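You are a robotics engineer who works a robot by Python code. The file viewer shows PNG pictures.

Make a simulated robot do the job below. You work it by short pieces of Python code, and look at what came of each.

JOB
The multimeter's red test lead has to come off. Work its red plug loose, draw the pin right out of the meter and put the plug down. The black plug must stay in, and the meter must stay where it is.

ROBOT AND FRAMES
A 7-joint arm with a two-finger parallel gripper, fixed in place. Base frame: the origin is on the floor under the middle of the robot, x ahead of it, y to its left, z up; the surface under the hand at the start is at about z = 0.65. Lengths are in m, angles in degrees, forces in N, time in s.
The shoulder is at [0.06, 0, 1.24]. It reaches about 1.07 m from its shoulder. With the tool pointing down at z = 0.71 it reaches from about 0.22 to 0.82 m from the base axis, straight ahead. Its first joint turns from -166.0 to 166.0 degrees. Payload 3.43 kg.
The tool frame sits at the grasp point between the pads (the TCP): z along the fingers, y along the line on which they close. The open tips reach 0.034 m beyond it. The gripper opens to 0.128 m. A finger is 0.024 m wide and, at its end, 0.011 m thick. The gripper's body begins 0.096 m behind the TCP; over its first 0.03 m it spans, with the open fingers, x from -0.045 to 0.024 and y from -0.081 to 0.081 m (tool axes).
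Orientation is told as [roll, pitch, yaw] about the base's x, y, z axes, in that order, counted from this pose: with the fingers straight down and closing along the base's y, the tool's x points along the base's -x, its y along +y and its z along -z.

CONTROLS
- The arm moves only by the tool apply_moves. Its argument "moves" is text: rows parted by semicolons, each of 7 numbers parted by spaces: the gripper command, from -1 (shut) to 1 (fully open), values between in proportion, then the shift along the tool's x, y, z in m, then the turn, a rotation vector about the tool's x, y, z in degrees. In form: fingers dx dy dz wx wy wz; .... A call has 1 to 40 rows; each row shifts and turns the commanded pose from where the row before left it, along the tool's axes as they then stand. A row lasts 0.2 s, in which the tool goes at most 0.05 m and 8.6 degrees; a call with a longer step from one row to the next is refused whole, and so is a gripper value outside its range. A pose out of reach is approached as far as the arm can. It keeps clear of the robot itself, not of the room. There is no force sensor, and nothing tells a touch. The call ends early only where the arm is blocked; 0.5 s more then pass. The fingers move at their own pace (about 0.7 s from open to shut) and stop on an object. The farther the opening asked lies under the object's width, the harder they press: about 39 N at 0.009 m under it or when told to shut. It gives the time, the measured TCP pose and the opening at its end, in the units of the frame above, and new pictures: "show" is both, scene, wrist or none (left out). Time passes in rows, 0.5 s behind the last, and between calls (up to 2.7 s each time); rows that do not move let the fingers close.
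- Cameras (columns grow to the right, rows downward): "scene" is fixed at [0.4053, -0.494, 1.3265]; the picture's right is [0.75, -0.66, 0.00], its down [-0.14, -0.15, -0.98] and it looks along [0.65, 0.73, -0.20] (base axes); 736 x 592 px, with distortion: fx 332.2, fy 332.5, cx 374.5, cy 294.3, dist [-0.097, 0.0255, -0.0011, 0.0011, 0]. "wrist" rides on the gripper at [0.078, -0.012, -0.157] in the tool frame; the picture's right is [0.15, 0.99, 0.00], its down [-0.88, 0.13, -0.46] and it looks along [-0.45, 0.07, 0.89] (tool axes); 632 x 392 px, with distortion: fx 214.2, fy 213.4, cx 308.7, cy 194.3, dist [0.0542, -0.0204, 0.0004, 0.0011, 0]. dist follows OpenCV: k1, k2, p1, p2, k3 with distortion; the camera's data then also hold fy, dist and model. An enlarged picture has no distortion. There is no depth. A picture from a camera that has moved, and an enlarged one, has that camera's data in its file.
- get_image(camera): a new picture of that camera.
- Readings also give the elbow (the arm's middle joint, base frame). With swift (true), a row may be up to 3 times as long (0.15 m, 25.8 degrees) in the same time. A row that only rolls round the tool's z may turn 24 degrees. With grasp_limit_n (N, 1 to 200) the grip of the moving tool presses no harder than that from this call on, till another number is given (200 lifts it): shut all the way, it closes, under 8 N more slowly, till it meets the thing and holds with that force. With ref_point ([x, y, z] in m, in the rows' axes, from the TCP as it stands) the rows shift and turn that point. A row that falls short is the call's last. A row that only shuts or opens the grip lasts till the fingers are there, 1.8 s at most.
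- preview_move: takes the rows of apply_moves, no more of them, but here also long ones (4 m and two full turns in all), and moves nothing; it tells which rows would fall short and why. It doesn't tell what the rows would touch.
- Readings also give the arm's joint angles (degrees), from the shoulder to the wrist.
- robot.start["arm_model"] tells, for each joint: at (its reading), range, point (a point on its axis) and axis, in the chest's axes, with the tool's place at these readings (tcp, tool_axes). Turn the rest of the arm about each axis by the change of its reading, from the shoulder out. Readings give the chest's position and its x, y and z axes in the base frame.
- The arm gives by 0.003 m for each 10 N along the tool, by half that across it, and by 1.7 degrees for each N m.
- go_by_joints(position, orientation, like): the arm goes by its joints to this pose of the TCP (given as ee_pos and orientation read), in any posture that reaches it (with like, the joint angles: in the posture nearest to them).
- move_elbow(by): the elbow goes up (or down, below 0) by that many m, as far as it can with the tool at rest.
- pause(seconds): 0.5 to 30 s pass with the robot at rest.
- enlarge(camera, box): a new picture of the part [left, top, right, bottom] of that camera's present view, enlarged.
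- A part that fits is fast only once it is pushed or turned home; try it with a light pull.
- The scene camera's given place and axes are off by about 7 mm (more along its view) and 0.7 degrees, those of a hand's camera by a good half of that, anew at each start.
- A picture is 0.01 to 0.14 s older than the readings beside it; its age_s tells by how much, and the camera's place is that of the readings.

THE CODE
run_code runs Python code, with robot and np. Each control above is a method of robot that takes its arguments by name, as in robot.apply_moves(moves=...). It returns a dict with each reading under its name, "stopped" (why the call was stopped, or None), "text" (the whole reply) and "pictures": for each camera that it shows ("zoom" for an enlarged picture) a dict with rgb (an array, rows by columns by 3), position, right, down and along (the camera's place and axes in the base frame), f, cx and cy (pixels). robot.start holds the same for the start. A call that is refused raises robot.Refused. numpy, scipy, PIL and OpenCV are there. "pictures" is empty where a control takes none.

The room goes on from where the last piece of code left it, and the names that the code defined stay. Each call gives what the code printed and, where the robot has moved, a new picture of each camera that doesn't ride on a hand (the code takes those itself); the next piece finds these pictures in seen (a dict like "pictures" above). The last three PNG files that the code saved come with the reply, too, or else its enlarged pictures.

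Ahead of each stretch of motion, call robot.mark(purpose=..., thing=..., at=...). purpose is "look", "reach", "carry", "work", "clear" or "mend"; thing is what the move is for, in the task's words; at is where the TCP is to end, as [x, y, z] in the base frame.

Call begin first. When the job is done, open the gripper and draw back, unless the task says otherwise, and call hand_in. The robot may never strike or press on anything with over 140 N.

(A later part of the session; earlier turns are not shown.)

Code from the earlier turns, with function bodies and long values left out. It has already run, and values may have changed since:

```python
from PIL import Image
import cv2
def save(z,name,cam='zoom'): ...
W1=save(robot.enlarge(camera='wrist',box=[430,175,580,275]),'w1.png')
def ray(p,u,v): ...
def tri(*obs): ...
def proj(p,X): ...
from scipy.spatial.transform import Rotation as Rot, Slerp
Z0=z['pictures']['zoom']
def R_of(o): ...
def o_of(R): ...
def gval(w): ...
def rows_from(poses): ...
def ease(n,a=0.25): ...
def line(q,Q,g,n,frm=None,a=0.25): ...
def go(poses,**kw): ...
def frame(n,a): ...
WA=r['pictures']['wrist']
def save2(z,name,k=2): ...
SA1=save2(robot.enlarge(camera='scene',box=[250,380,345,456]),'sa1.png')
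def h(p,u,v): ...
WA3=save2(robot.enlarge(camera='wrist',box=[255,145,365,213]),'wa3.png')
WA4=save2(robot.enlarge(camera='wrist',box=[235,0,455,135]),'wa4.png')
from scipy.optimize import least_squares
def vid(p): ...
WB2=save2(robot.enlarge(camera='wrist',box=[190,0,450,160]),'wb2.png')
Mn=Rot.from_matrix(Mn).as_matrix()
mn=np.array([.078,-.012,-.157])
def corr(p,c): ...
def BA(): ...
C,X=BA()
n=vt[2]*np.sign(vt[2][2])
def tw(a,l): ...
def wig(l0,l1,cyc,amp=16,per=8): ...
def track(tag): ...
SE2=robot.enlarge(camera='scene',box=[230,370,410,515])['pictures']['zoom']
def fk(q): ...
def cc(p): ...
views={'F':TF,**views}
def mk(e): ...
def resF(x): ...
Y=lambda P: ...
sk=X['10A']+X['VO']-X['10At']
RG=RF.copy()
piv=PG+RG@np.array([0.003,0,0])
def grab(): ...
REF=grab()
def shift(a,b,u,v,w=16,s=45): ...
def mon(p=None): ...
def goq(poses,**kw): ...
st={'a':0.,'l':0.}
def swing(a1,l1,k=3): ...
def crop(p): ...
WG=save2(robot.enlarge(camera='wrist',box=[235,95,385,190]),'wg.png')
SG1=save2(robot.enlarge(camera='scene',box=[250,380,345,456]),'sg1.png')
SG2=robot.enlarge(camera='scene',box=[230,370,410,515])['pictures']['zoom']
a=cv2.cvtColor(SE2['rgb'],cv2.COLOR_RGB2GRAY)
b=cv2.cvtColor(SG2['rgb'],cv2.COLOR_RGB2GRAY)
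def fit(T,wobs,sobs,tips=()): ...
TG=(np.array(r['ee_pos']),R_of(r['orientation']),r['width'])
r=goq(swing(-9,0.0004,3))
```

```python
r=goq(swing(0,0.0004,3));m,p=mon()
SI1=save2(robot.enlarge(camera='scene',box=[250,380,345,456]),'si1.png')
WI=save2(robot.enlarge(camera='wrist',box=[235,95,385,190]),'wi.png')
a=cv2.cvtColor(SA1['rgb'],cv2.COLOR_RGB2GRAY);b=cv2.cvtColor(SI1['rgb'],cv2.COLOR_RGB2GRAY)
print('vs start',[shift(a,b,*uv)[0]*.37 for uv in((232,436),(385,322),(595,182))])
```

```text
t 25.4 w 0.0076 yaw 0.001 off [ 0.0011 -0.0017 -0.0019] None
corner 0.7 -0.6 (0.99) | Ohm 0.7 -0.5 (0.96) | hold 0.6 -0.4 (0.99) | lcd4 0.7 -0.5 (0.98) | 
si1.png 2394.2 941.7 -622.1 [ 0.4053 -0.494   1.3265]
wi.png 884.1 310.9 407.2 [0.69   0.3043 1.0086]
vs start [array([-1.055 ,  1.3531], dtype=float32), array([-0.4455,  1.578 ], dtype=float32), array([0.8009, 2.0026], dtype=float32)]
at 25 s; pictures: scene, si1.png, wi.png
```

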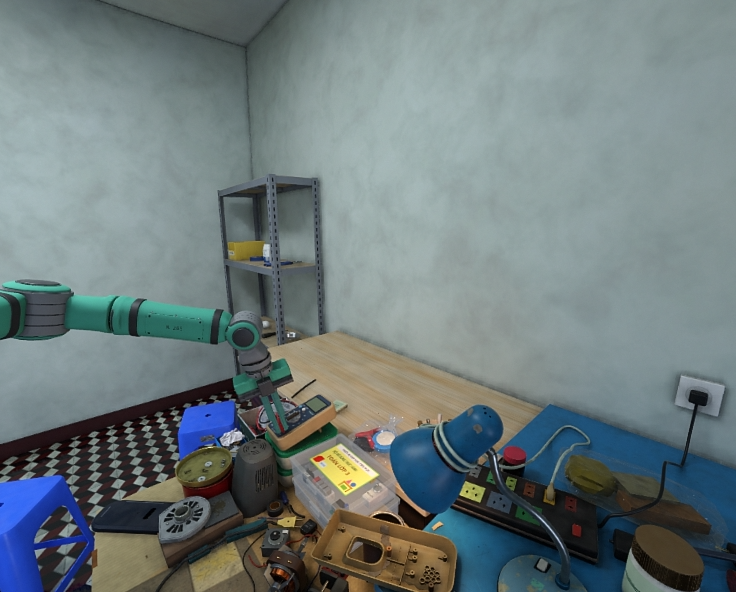

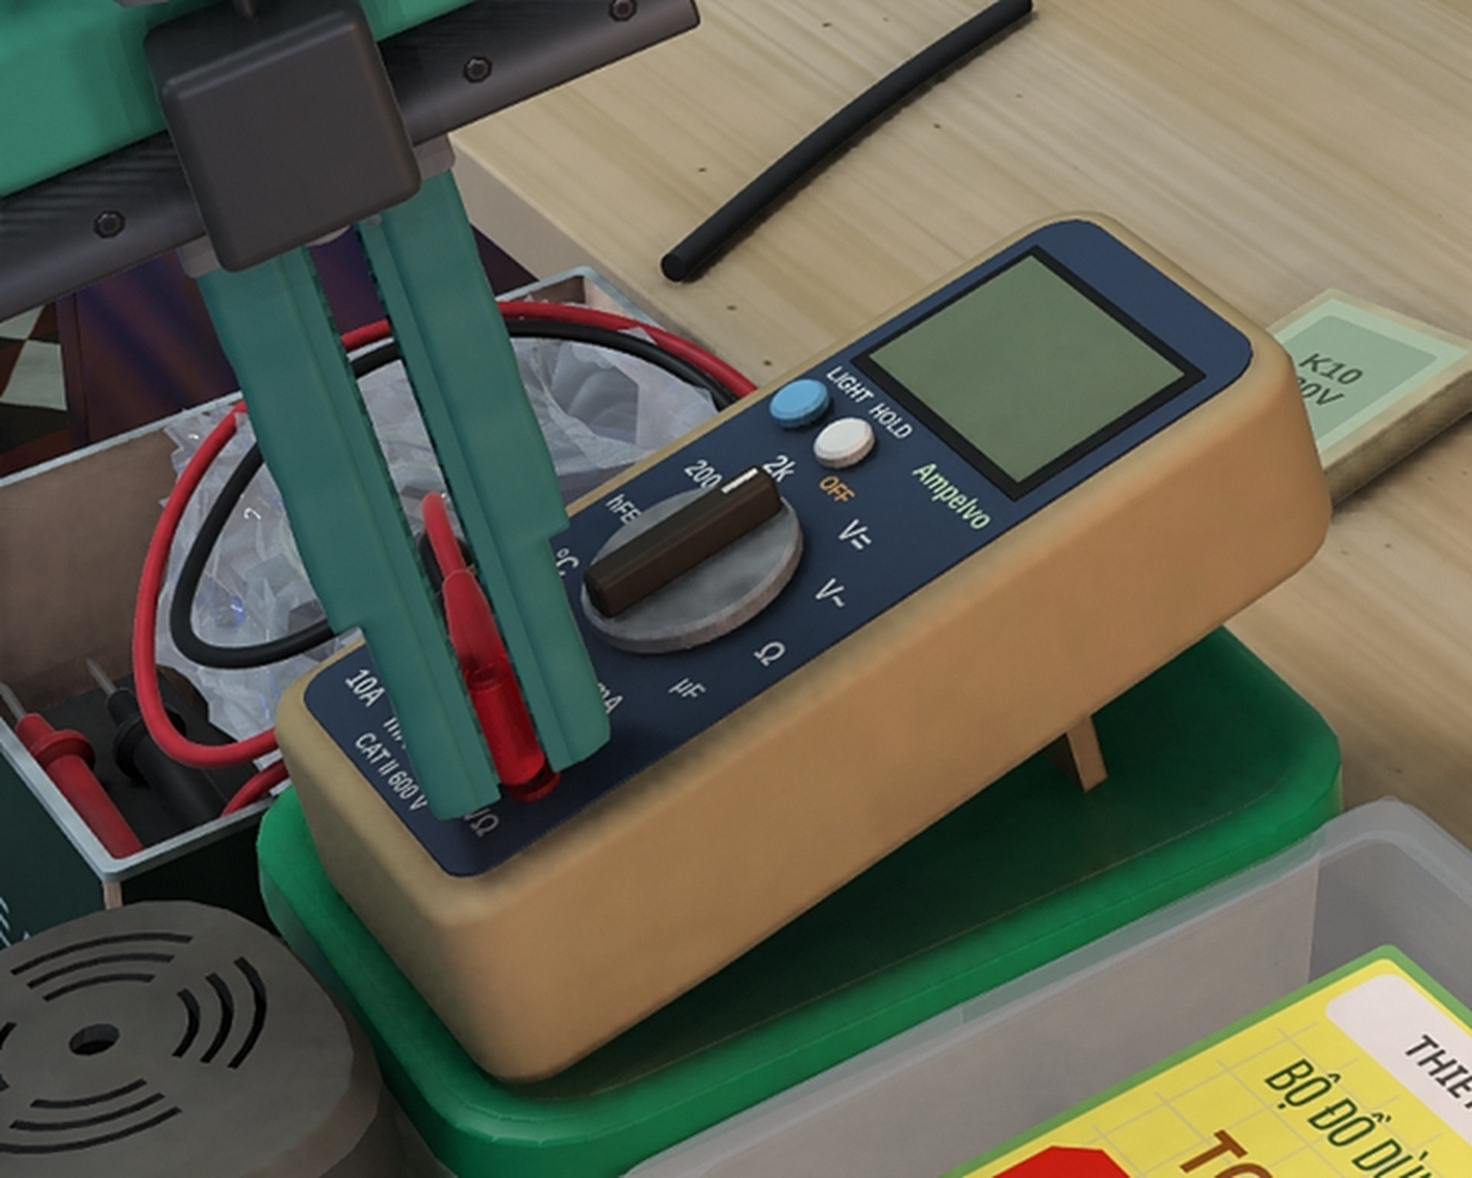

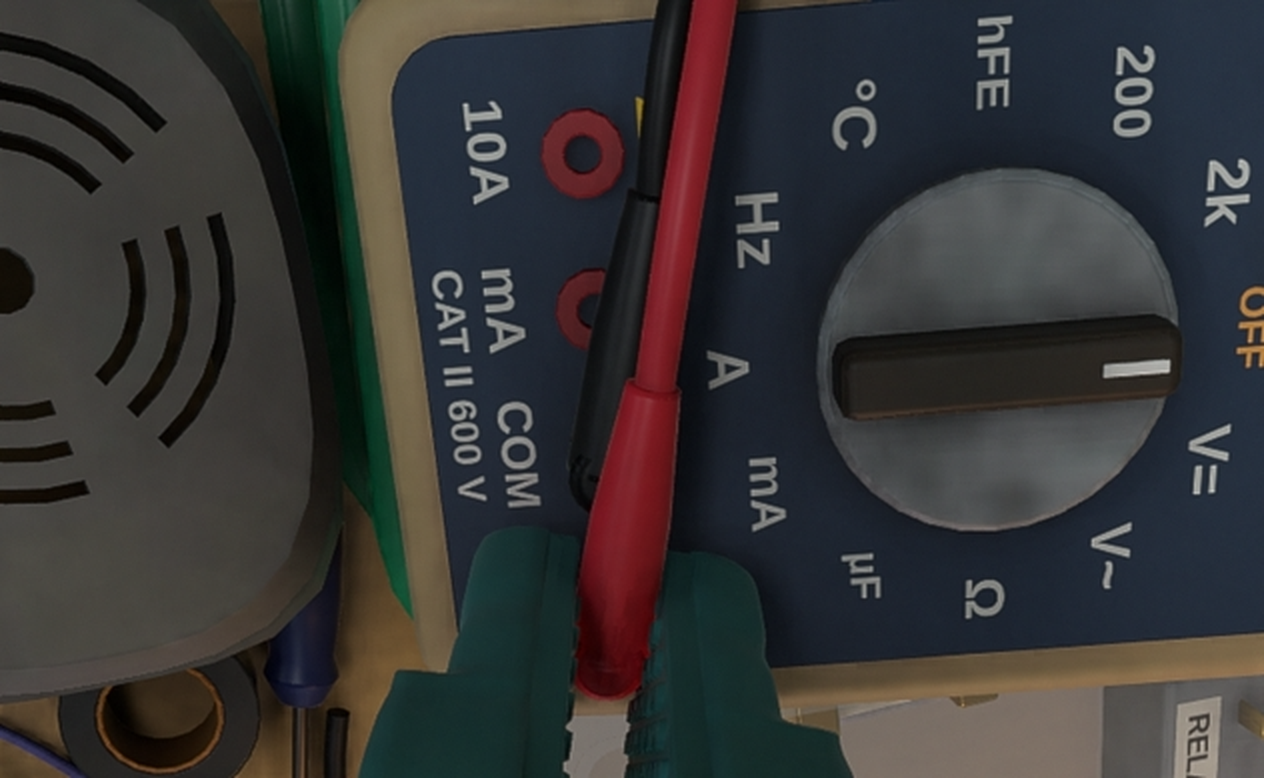

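```python
print(r['text'])
SI2=save2(robot.enlarge(camera='scene',box=[272,416,292,434]),'si2.png')
Image.fromarray(np.hstack([crop(REF),crop(p)])).resize((1600,880),Image.LANCZOS).save('strip.png')
TI=(np.array(r['ee_pos']),R_of(r['orientation']),r['width'])
o=fit(TI,[(WI,{'10A':(583,154),'10At':(486,153),'Hz':(756,230),'C':(855,116),'mA':(767,494),'uF':(862,576),'Ohm':(984,598),'V=':(1209,459),'mark':(1136,369),'COM':(518,455)})],
 [(SI1,{'10At':(365,689),'uF':(688,690),'Ohm':(770,653),'V=':(854,535),'OFF':(837,489),'mark':(737,481),'lcd1':(868,357),'lcd2':(1031,257),'lcd3':(1187,375),'lcd4':(1017,483)})])
```

```text
t: 25.4
ee_pos: [0.7155, 0.2271, 0.8545]
orientation: [12.5, 3.0, -104.9]
width: 0.0076
joint angles: [-60.8, 83.8, 101.9, 85.8, -78.8, -65.9, 77.4]
elbow: [0.3053, 0.3567, 1.1841]
joints allow a turn about the tool's z of: [90.0, -340.0]
chest position: [0.0589, -0.0004, 1.2388]
chest axes: [[1.0, 0.001, 0.0], [-0.001, 1.0, 0.0], [0.0, 0.0, 1.0]]
si2.png 4710.2 1713.8 -1603.9 [ 0.4053 -0.494   1.3265]
socket shift [-0.0016 -0.0014 -0.0003] meter rpy [ 0.0274 -0.1114 -0.9656] rms 0.37083165081103764
hand [0.7159 0.2265 0.8541] [  12.5051    3.0065 -104.9284] socket in tool [0.002  0.0013 0.0448] n in tool [ 0.0001 -0.0036 -1.    ]
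at 25 s; pictures: si2.png, strip.png
```

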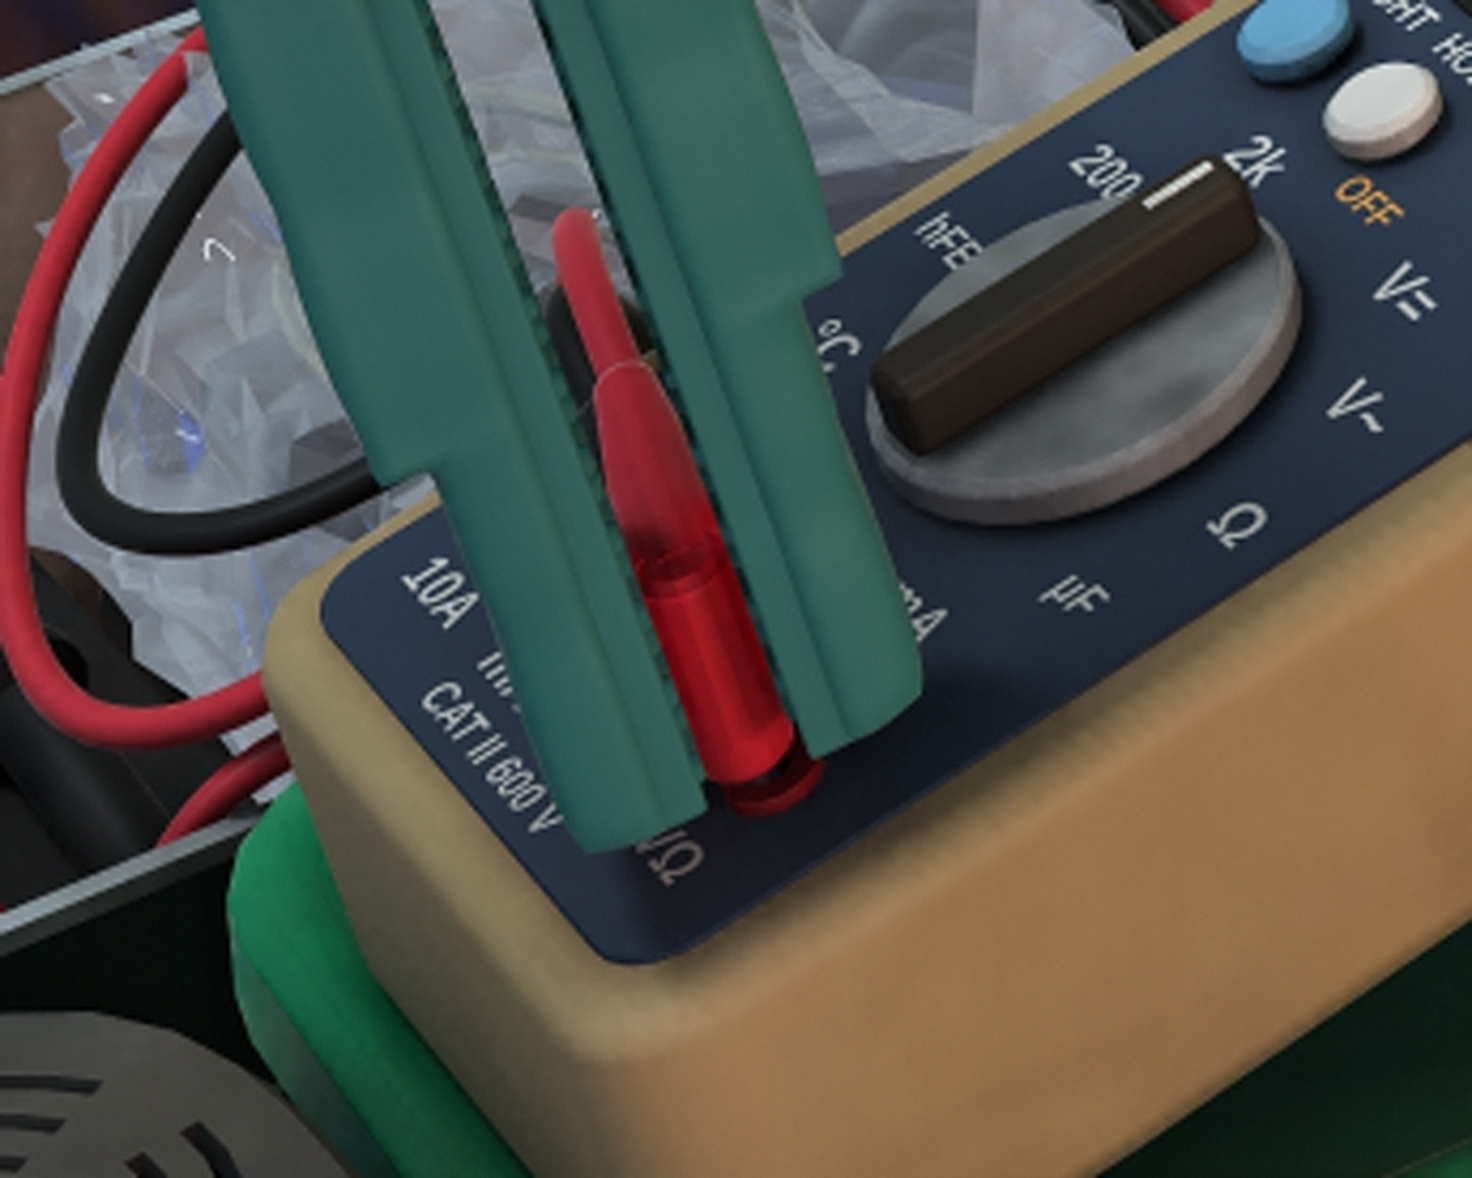

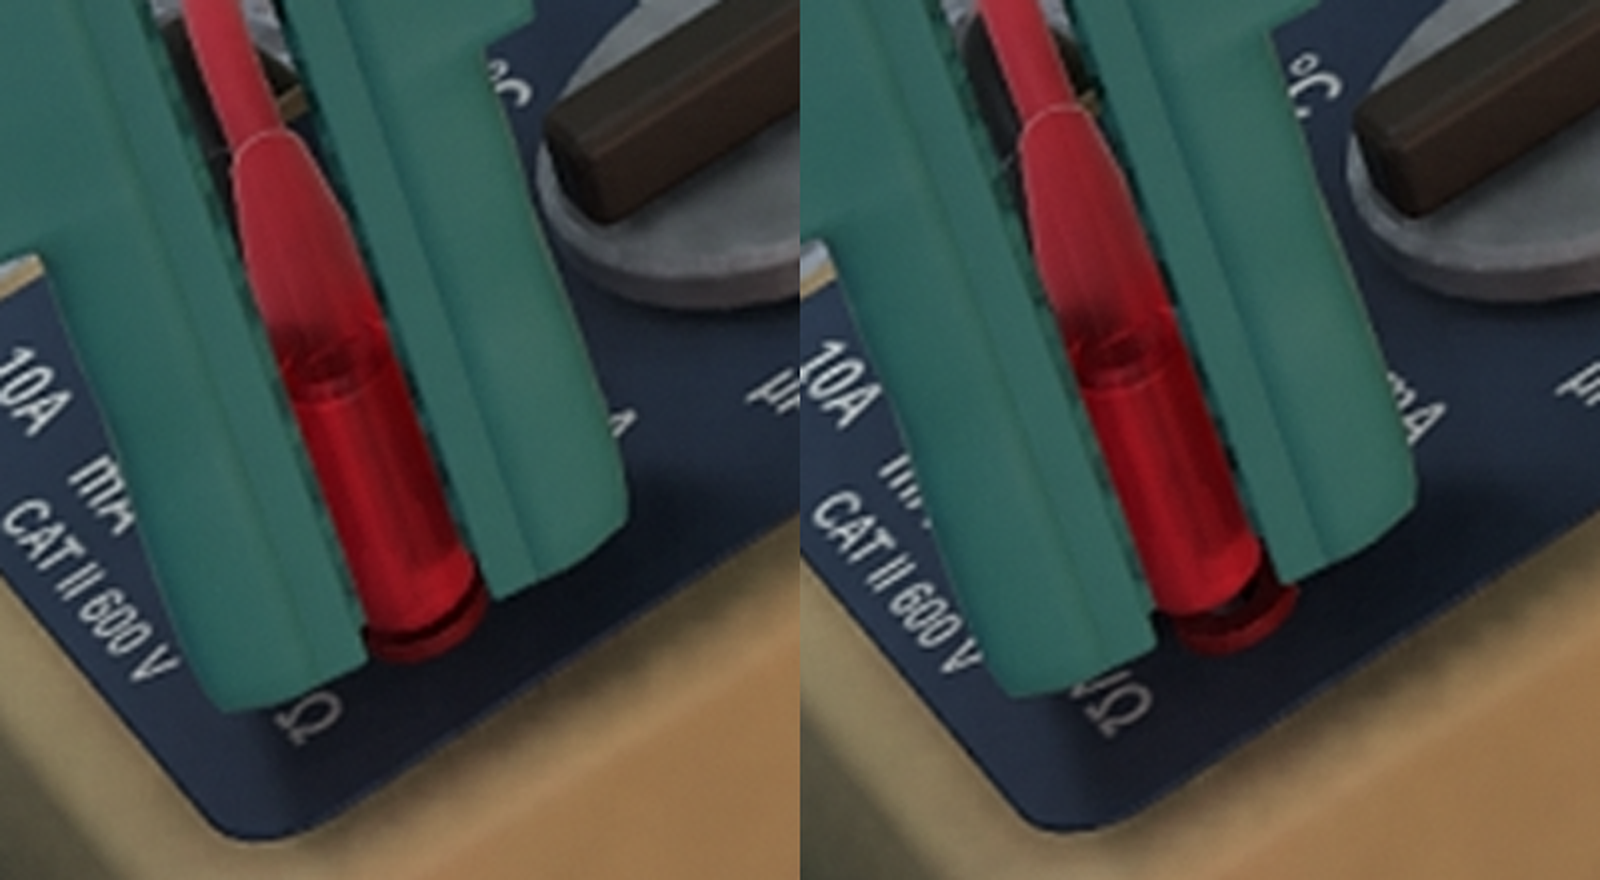

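```python
REF=grab()
piv=piv+RG@np.array([-0.0003,0.0007,0])
robot.mark(purpose='work',thing='red plug',at=tw(0,0.003)[0].tolist())
r=goq(swing(0,0.003,2));m,p=mon()
Image.fromarray(np.hstack([crop(REF),crop(p)])).resize((1600,880),Image.LANCZOS).save('strip.png')
print(r['text'])
```

```text
t 26.6 w 0.0076 yaw 0.0001 off [ 0.0005 -0.0005 -0.0014] None
corner 0.0 0.0 (0.99) | Ohm 0.0 0.0 (1.00) | hold -0.0 0.0 (1.00) | lcd4 -0.0 -0.0 (1.00) | 
t: 26.6
ee_pos: [0.7166, 0.2257, 0.8569]
orientation: [12.5, 3.0, -104.8]
width: 0.0076
joint angles: [-60.8, 83.9, 101.8, 85.8, -78.9, -66.1, 77.2]
elbow: [0.305, 0.3545, 1.1862]
joints allow a turn about the tool's z of: [90.0, -340.0]
chest position: [0.0591, -0.0005, 1.2388]
chest axes: [[1.0, 0.0001, 0.0], [-0.0001, 1.0, -0.0001], [0.0, 0.0001, 1.0]]
at 27 s; pictures: scene, strip.png
```

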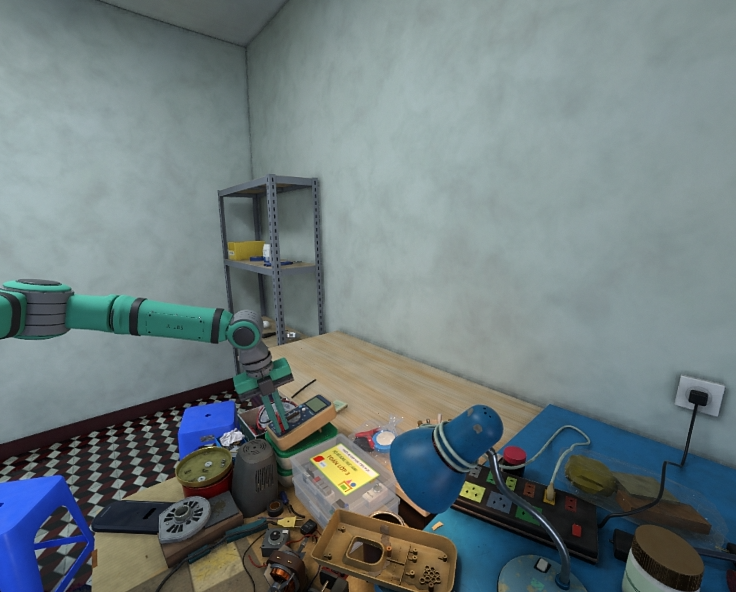

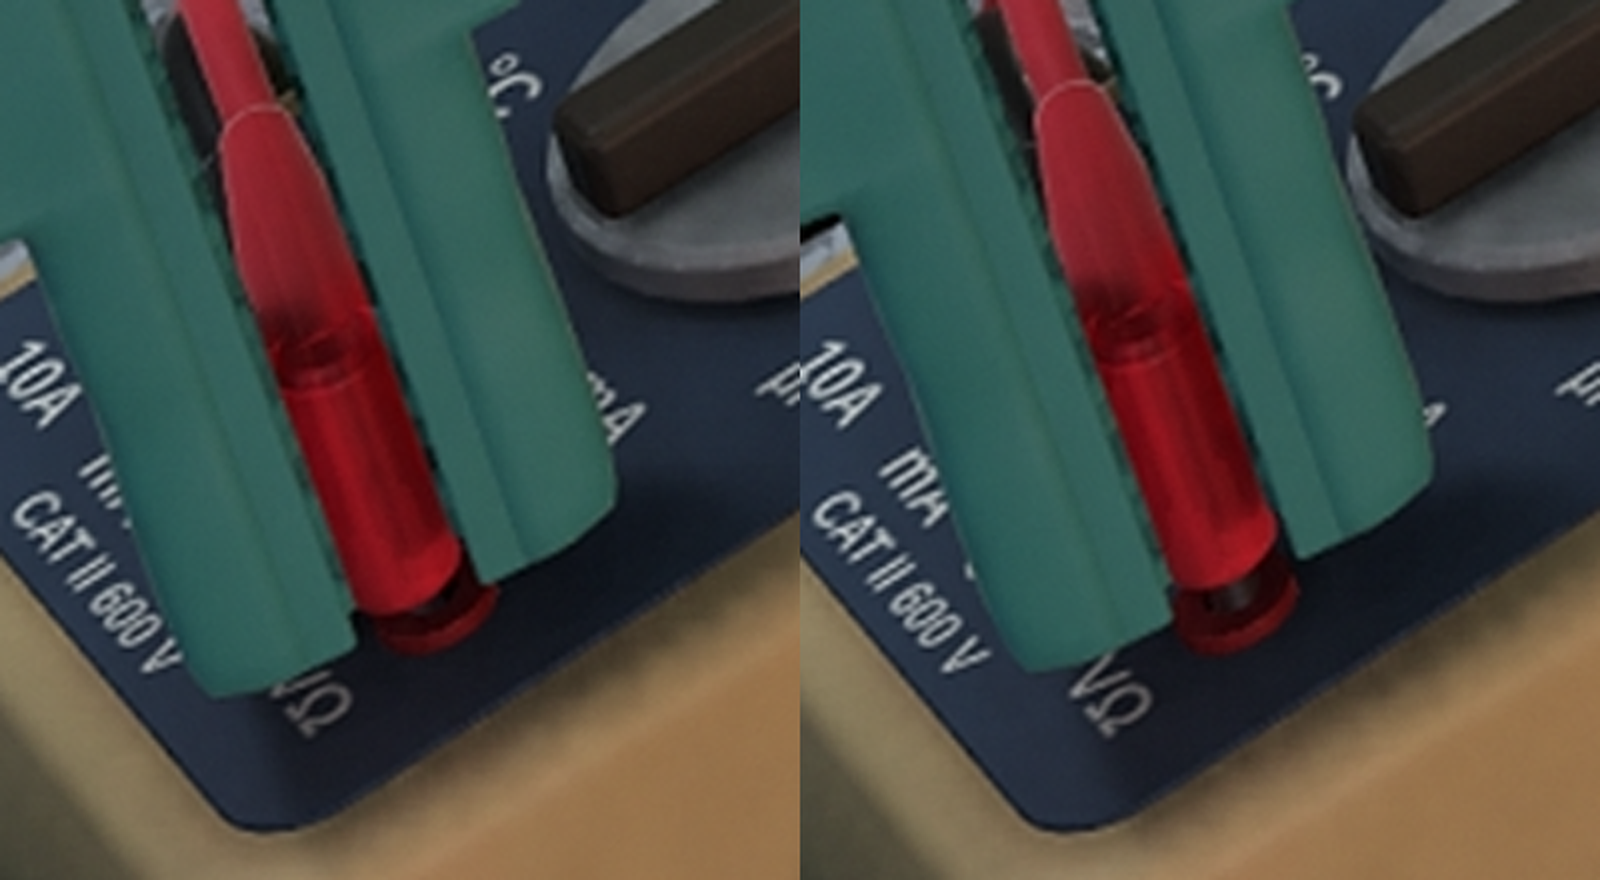

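```python
robot.mark(purpose='work',thing='red plug',at=tw(0,0.032)[0].tolist())
r=goq([tw(0,l) for l in (0.009,0.018,0.027,0.032)]);st['l']=0.032
m,p=mon()
TJ=(np.array(r['ee_pos']),R_of(r['orientation']),r['width']);views['J']=TJ
SJ1=save2(robot.enlarge(camera='scene',box=[255,395,305,440]),'sj1.png')
WJ=robot.get_image(camera='wrist')['pictures']['wrist']
Image.fromarray(WJ['rgb']).resize((1264,784),Image.LANCZOS).save('wj.png')
WJ1=save2(robot.enlarge(camera='wrist',box=[170,0,490,200]),'wj1.png')
print(r['text'])
```

```text
t 27.9 w 0.0076 yaw -0.0007 off [-0.0003 -0.0012  0.0004] None
corner -0.1 -0.0 (0.97) | Ohm 0.0 0.0 (1.00) | hold 0.0 0.0 (1.00) | lcd4 0.0 -0.0 (1.00) | 
sj1.png 4034.9 1547.2 -1240.2 [ 0.4053 -0.494   1.3265]
wj1.png 427.3 276.3 377.9 [0.6819 0.3017 1.0377]
t: 27.9
ee_pos: [0.7097, 0.2253, 0.8832]
orientation: [12.5, 3.0, -104.9]
width: 0.0076
joint angles: [-62.1, 85.6, 100.1, 88.4, -79.9, -68.1, 76.6]
elbow: [0.2968, 0.3656, 1.2022]
joints allow a turn about the tool's z of: [90.0, -340.0]
chest position: [0.0595, -0.0004, 1.2388]
chest axes: [[1.0, -0.0007, -0.0003], [0.0007, 1.0, -0.0001], [0.0003, 0.0001, 1.0]]
at 28 s; pictures: scene, sj1.png, wj.png, wj1.png
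```

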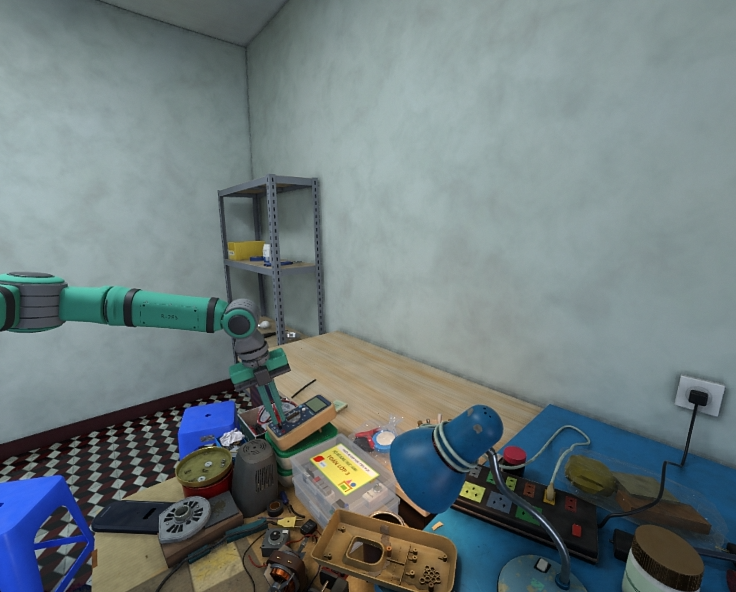

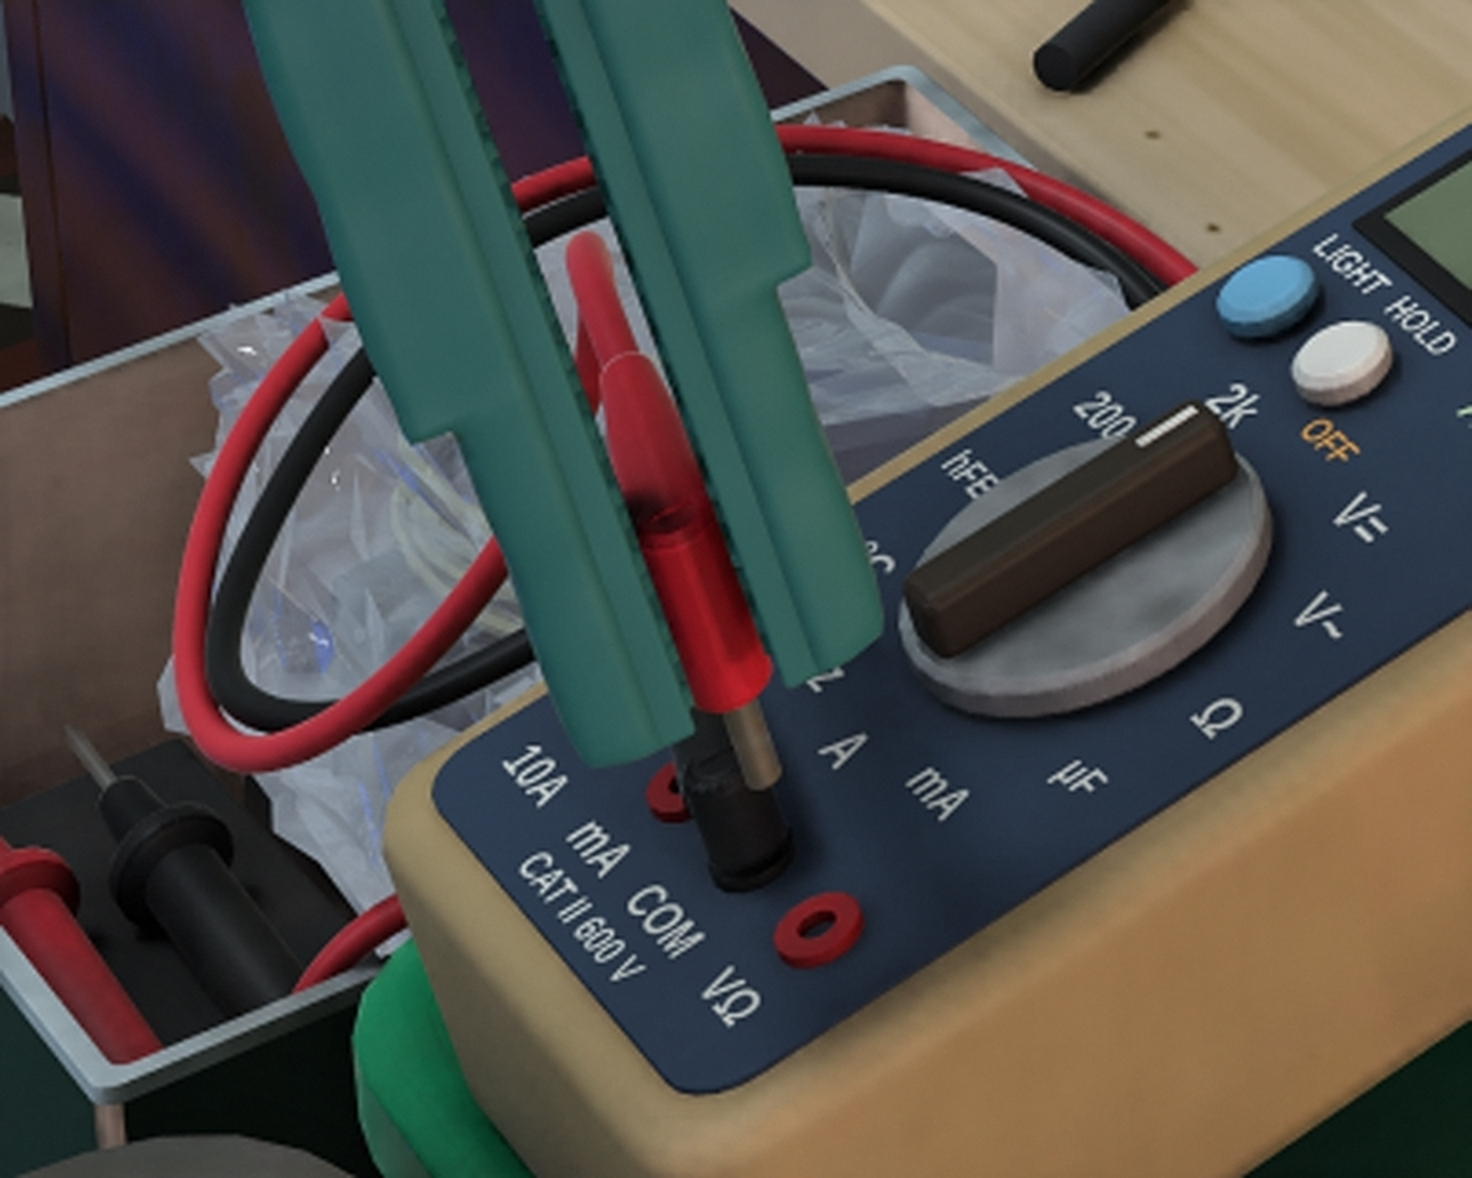

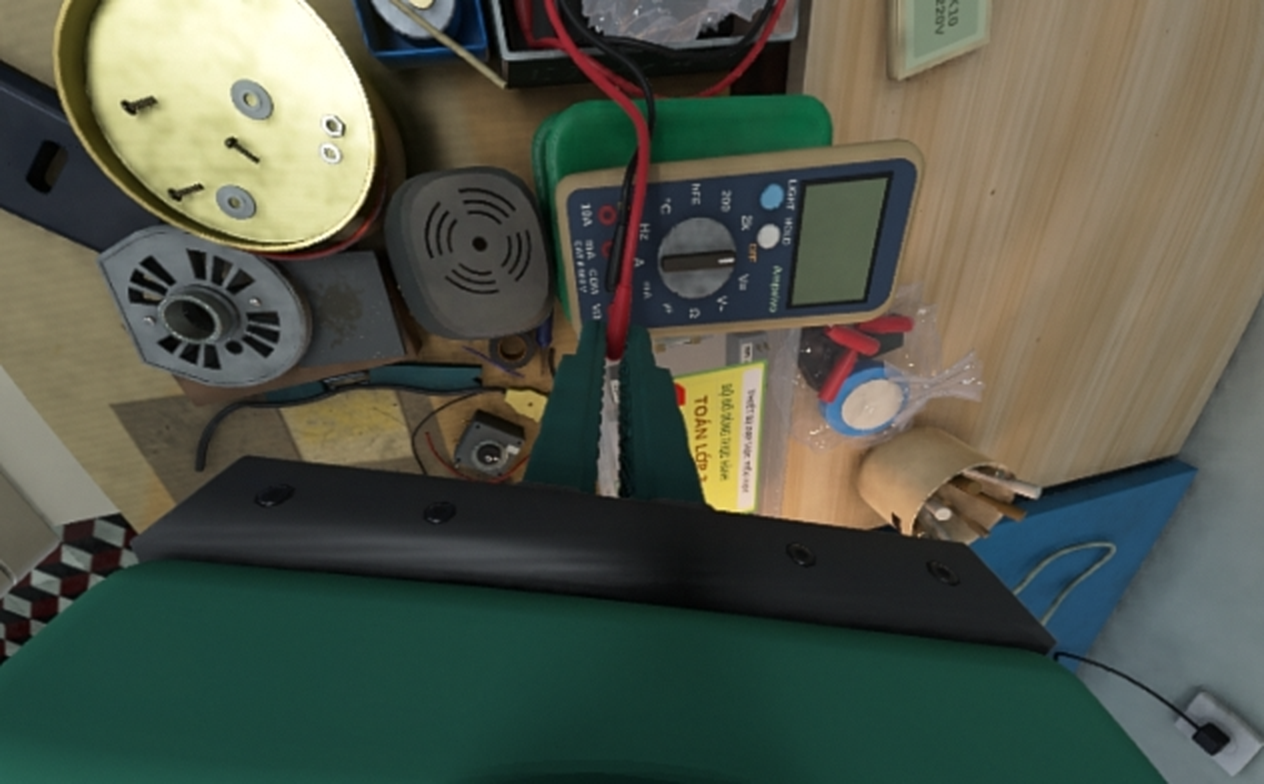

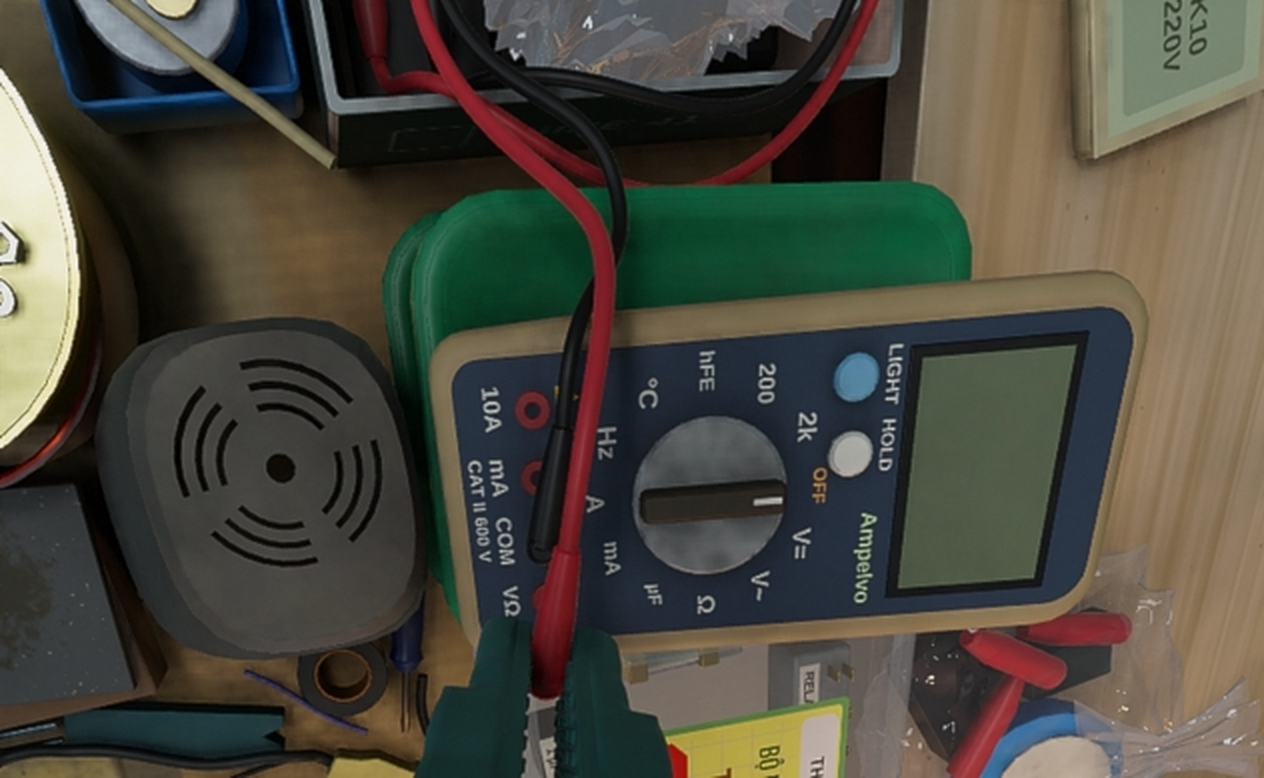

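```python
WAf=WA
def cq(p): return corr(p,C)
def H(p,u,v): return (cq(p),)+h(p,u,v)[1:]
def onz(p,u,v,zz):
    o,d=ray(*H(p,u,v));return o+d*(zz-o[2])/d[2]
print('shoebox near-left rim',tri(H(WA4,160,313),H(WJ1,333,107),H(SA1,110,872)))
print('shoebox near-right rim',tri(H(WA4,790,312),H(WJ1,897,70),H(WB2,1000,100)))
print('shoebox near-left foot',tri(H(WJ1,337,167),H(WB2,298,216),H(WA4,135,352)))
print('stick end',tri(H(WJ1,333,163),H(WB2,291,212),H(WA4,130,360)))
print('K10',tri(H(WA4,1088,288),H(SG1,1320,380)))
print('foot',tri(H(SA1,1088,780),(cq(Z0),381,238)))
print('label corner',tri(H(SA1,1385,945),H(WA3,1205,378)))
print('tube end',tri(H(SA1,675,265),H(W1,765,672)))
print('tin nut',tri(H(WA,372,154),H(WJ,334,125)),tri(H(WA,302,128),H(WJ,251,99)))
SK=save2(robot.enlarge(camera='scene',box=[170,385,320,505]),'sk.png')
# plan views of the wrist pictures on two heights
def ortho(p,zz,x0=.52,x1=.95,y0=.1,y1=.55,s=2200):
    q=cq(p);xs=np.arange(x0,x1,1/s);ys=np.arange(y1,y0,-1/s);G=np.stack(np.meshgrid(xs,ys),-1);P=np.dstack([G,np.full(G.shape[:2],zz)]).reshape(-1,3)-q['position']
    cam=np.c_[P@q['right'],P@q['down'],P@q['along']]
    K=np.array([[q['f'],0,q['cx']],[0,q.get('fy',q['f']),q['cy']],[0,0,1]])
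    uv=cv2.projectPoints(cam,np.zeros(3),np.zeros(3),K,np.array(q.get('dist',np.zeros(5))))[0].reshape(len(ys),len(xs),2).astype('f4')
    im=cv2.remap(q['rgb'],uv[...,0],uv[...,1],cv2.INTER_CUBIC)
    for x in np.arange(.55,x1,.05):
        u=int((x-x0)*s);cv2.line(im,(u,0),(u,im.shape[0]),(255,255,0),1);cv2.putText(im,'%.2f'%x,(u+2,14),0,.5,(255,255,0),1)
    for y in np.arange(.15,y1,.05):
        v=int((y1-y)*s);cv2.line(im,(0,v),(im.shape[1],v),(255,255,0),1);cv2.putText(im,'%.2f'%y,(2,v-3),0,.5,(255,255,0),1)
    return im
Image.fromarray(ortho(WA,0.65)).save('o1.png');Image.fromarray(ortho(WA,0.755)).save('o2.png')
```

```text
shoebox near-left rim (array([0.6966, 0.3564, 0.7404]), [0.0005, 0.0006, 0.0001])
shoebox near-right rim (array([0.861 , 0.3512, 0.7523]), [0.0004, 0.0009, 0.001])
shoebox near-left foot (array([0.6969, 0.3507, 0.6897]), [0.0012, 0.001, 0.0015])
stick end (array([0.6949, 0.3498, 0.6978]), [0.0006, 0.0006, 0.0003])
K10 (array([0.9808, 0.3571, 0.7306]), [0.0001, 0.0001])
foot (array([ 0.4131, -0.4922,  1.3259]), [0.0, 0.0])
label corner (array([0.8526, 0.1515, 0.7578]), [0.0002, 0.0002])
tube end (array([0.8958, 0.5095, 0.7294]), [0.0004, 0.0004])
tin nut (array([0.5953, 0.3356, 0.7202]), [0.0004, 0.0004]) (array([0.5607, 0.3506, 0.7221]), [0.0001, 0.0001])
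sk.png 1448.3 968.1 -399.6 [ 0.4053 -0.494   1.3265]
at 28 s; pictures: sk.png, o1.png, o2.png
```

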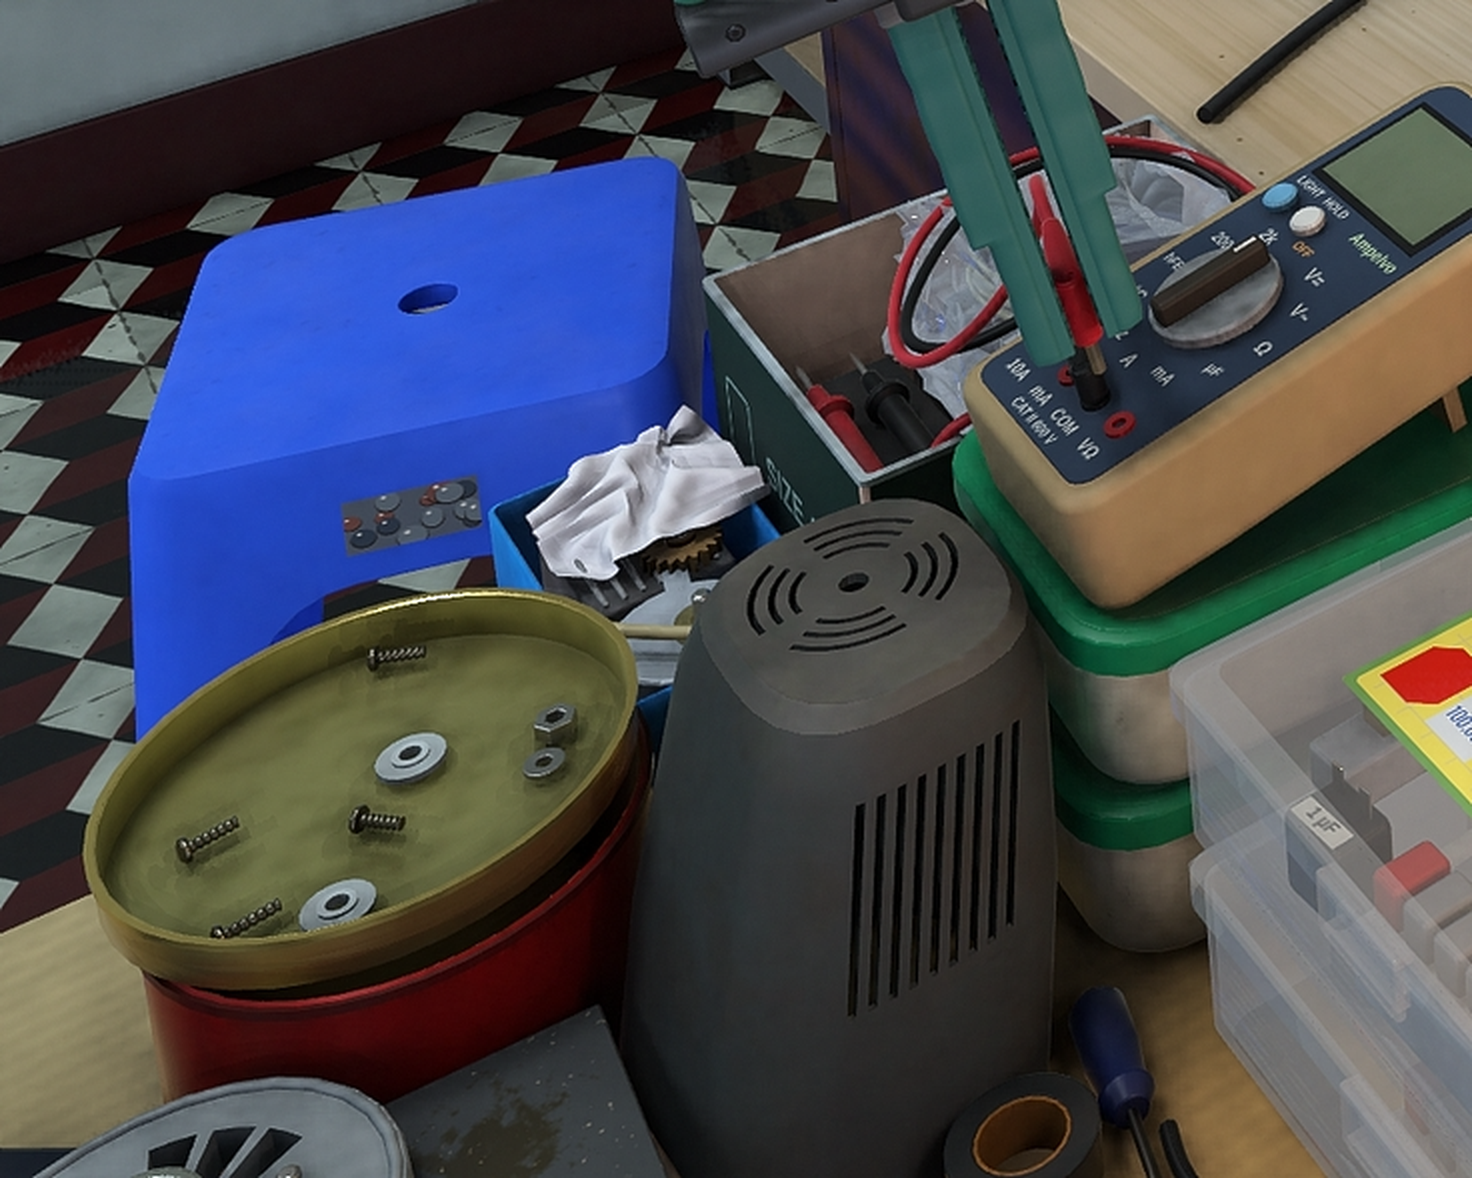

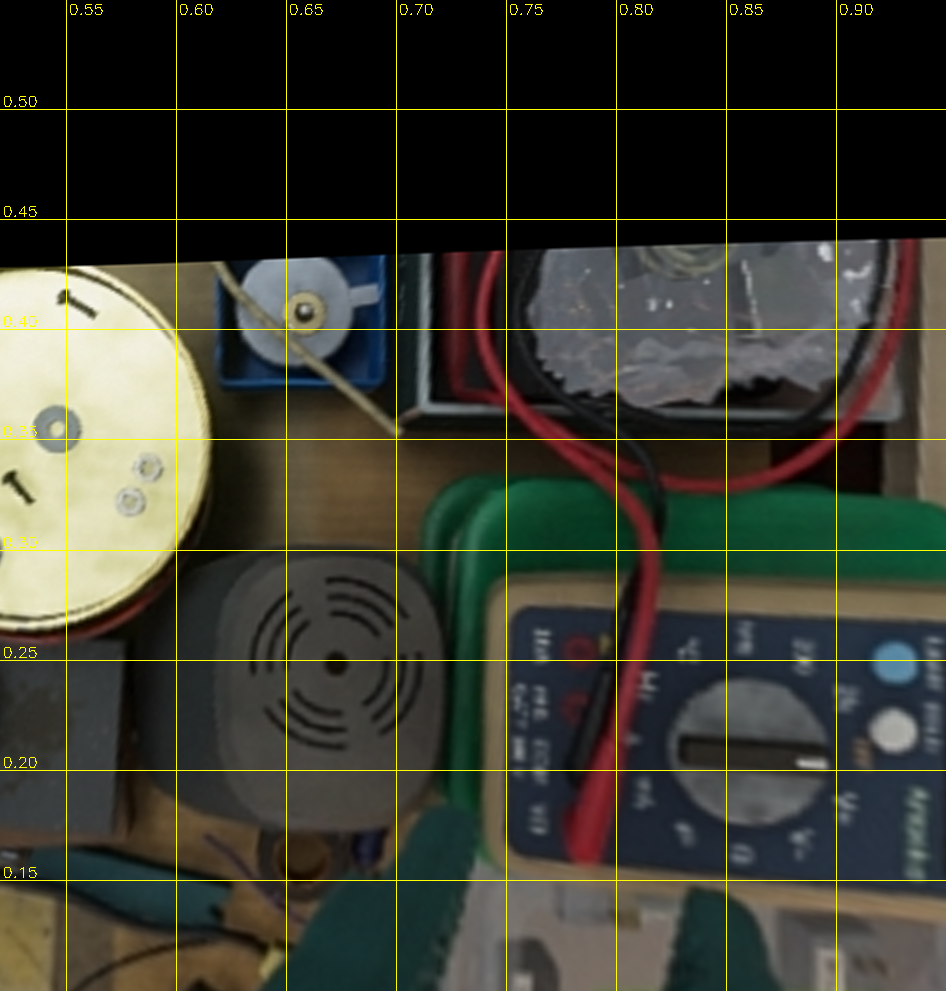

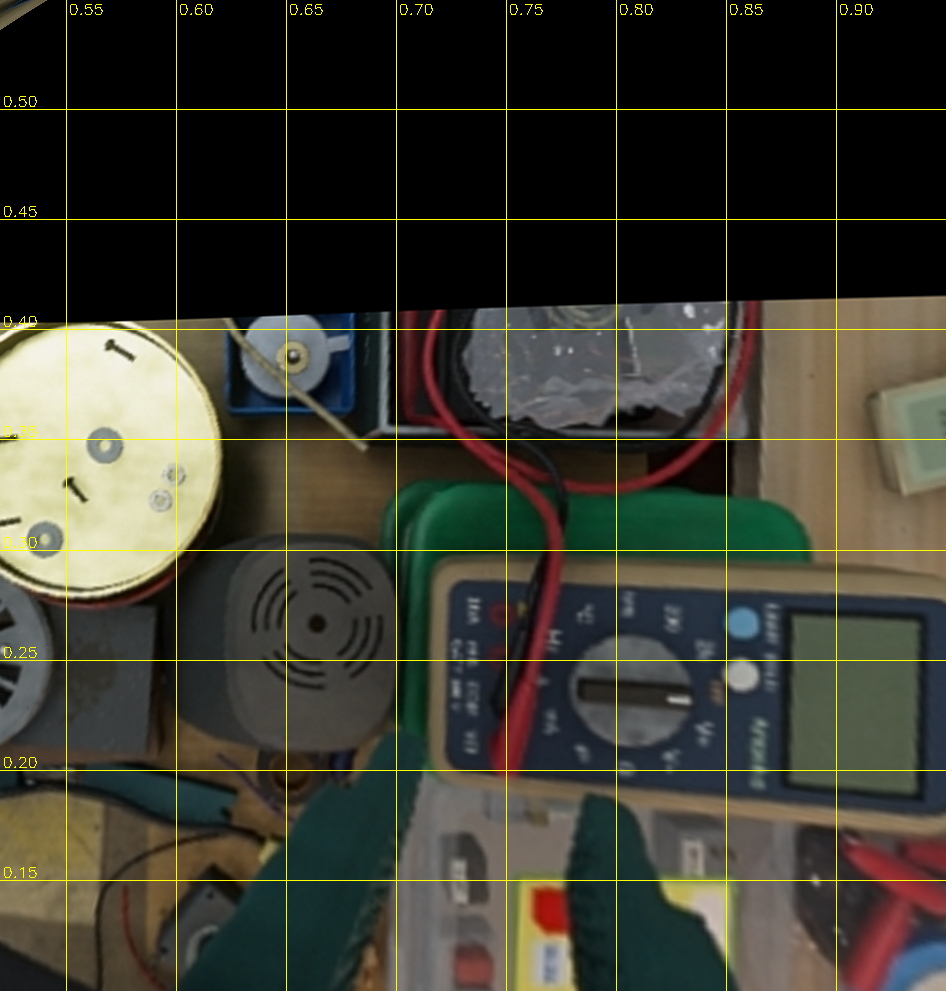

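```python
WJ2=save2(robot.enlarge(camera='wrist',box=[185,75,295,175]),'wj2.png')
SJ2=save2(robot.enlarge(camera='scene',box=[232,428,282,468]),'sj2.png')
print('dome centre',tri(H(SK,853,582),H(WJ1,280,467)))
Image.fromarray(ortho(WJ1,0.770,x0=.58,x1=.78,y0=.2,y1=.4,s=4500)).save('o1.png')
# pin tip: scene ray against the plane midway between the pads
o,d=ray(*H(SJ1,762,778));t,R,_=TJ
ol=R.T@(o-t);dl=R.T@d
for xx in (0.002,0.003,0.004):
    k=(xx-ol[0])/dl[0];print('tip in tool',ol+k*dl)
o,d=ray(*H(SJ1,693,738));ol=R.T@(o-t);dl=R.T@d;print('finger corner',ol+(-.0116-ol[0])/dl[0]*dl)
```

```text
wj2.png 842.3 582.6 464.6 [0.6819 0.3017 1.0377]
sj2.png 4368.4 1973.4 -1802.1 [ 0.4053 -0.494   1.3265]
dome centre (array([0.6617, 0.2697, 0.7703]), [0.0003, 0.0003])
tip in tool [ 0.002  -0.      0.0527]
tip in tool [ 0.003  -0.      0.0534]
tip in tool [ 0.004  -0.      0.0541]
finger corner [-0.0116 -0.0047  0.0348]
at 28 s; pictures: wj2.png, sj2.png, o1.png
```

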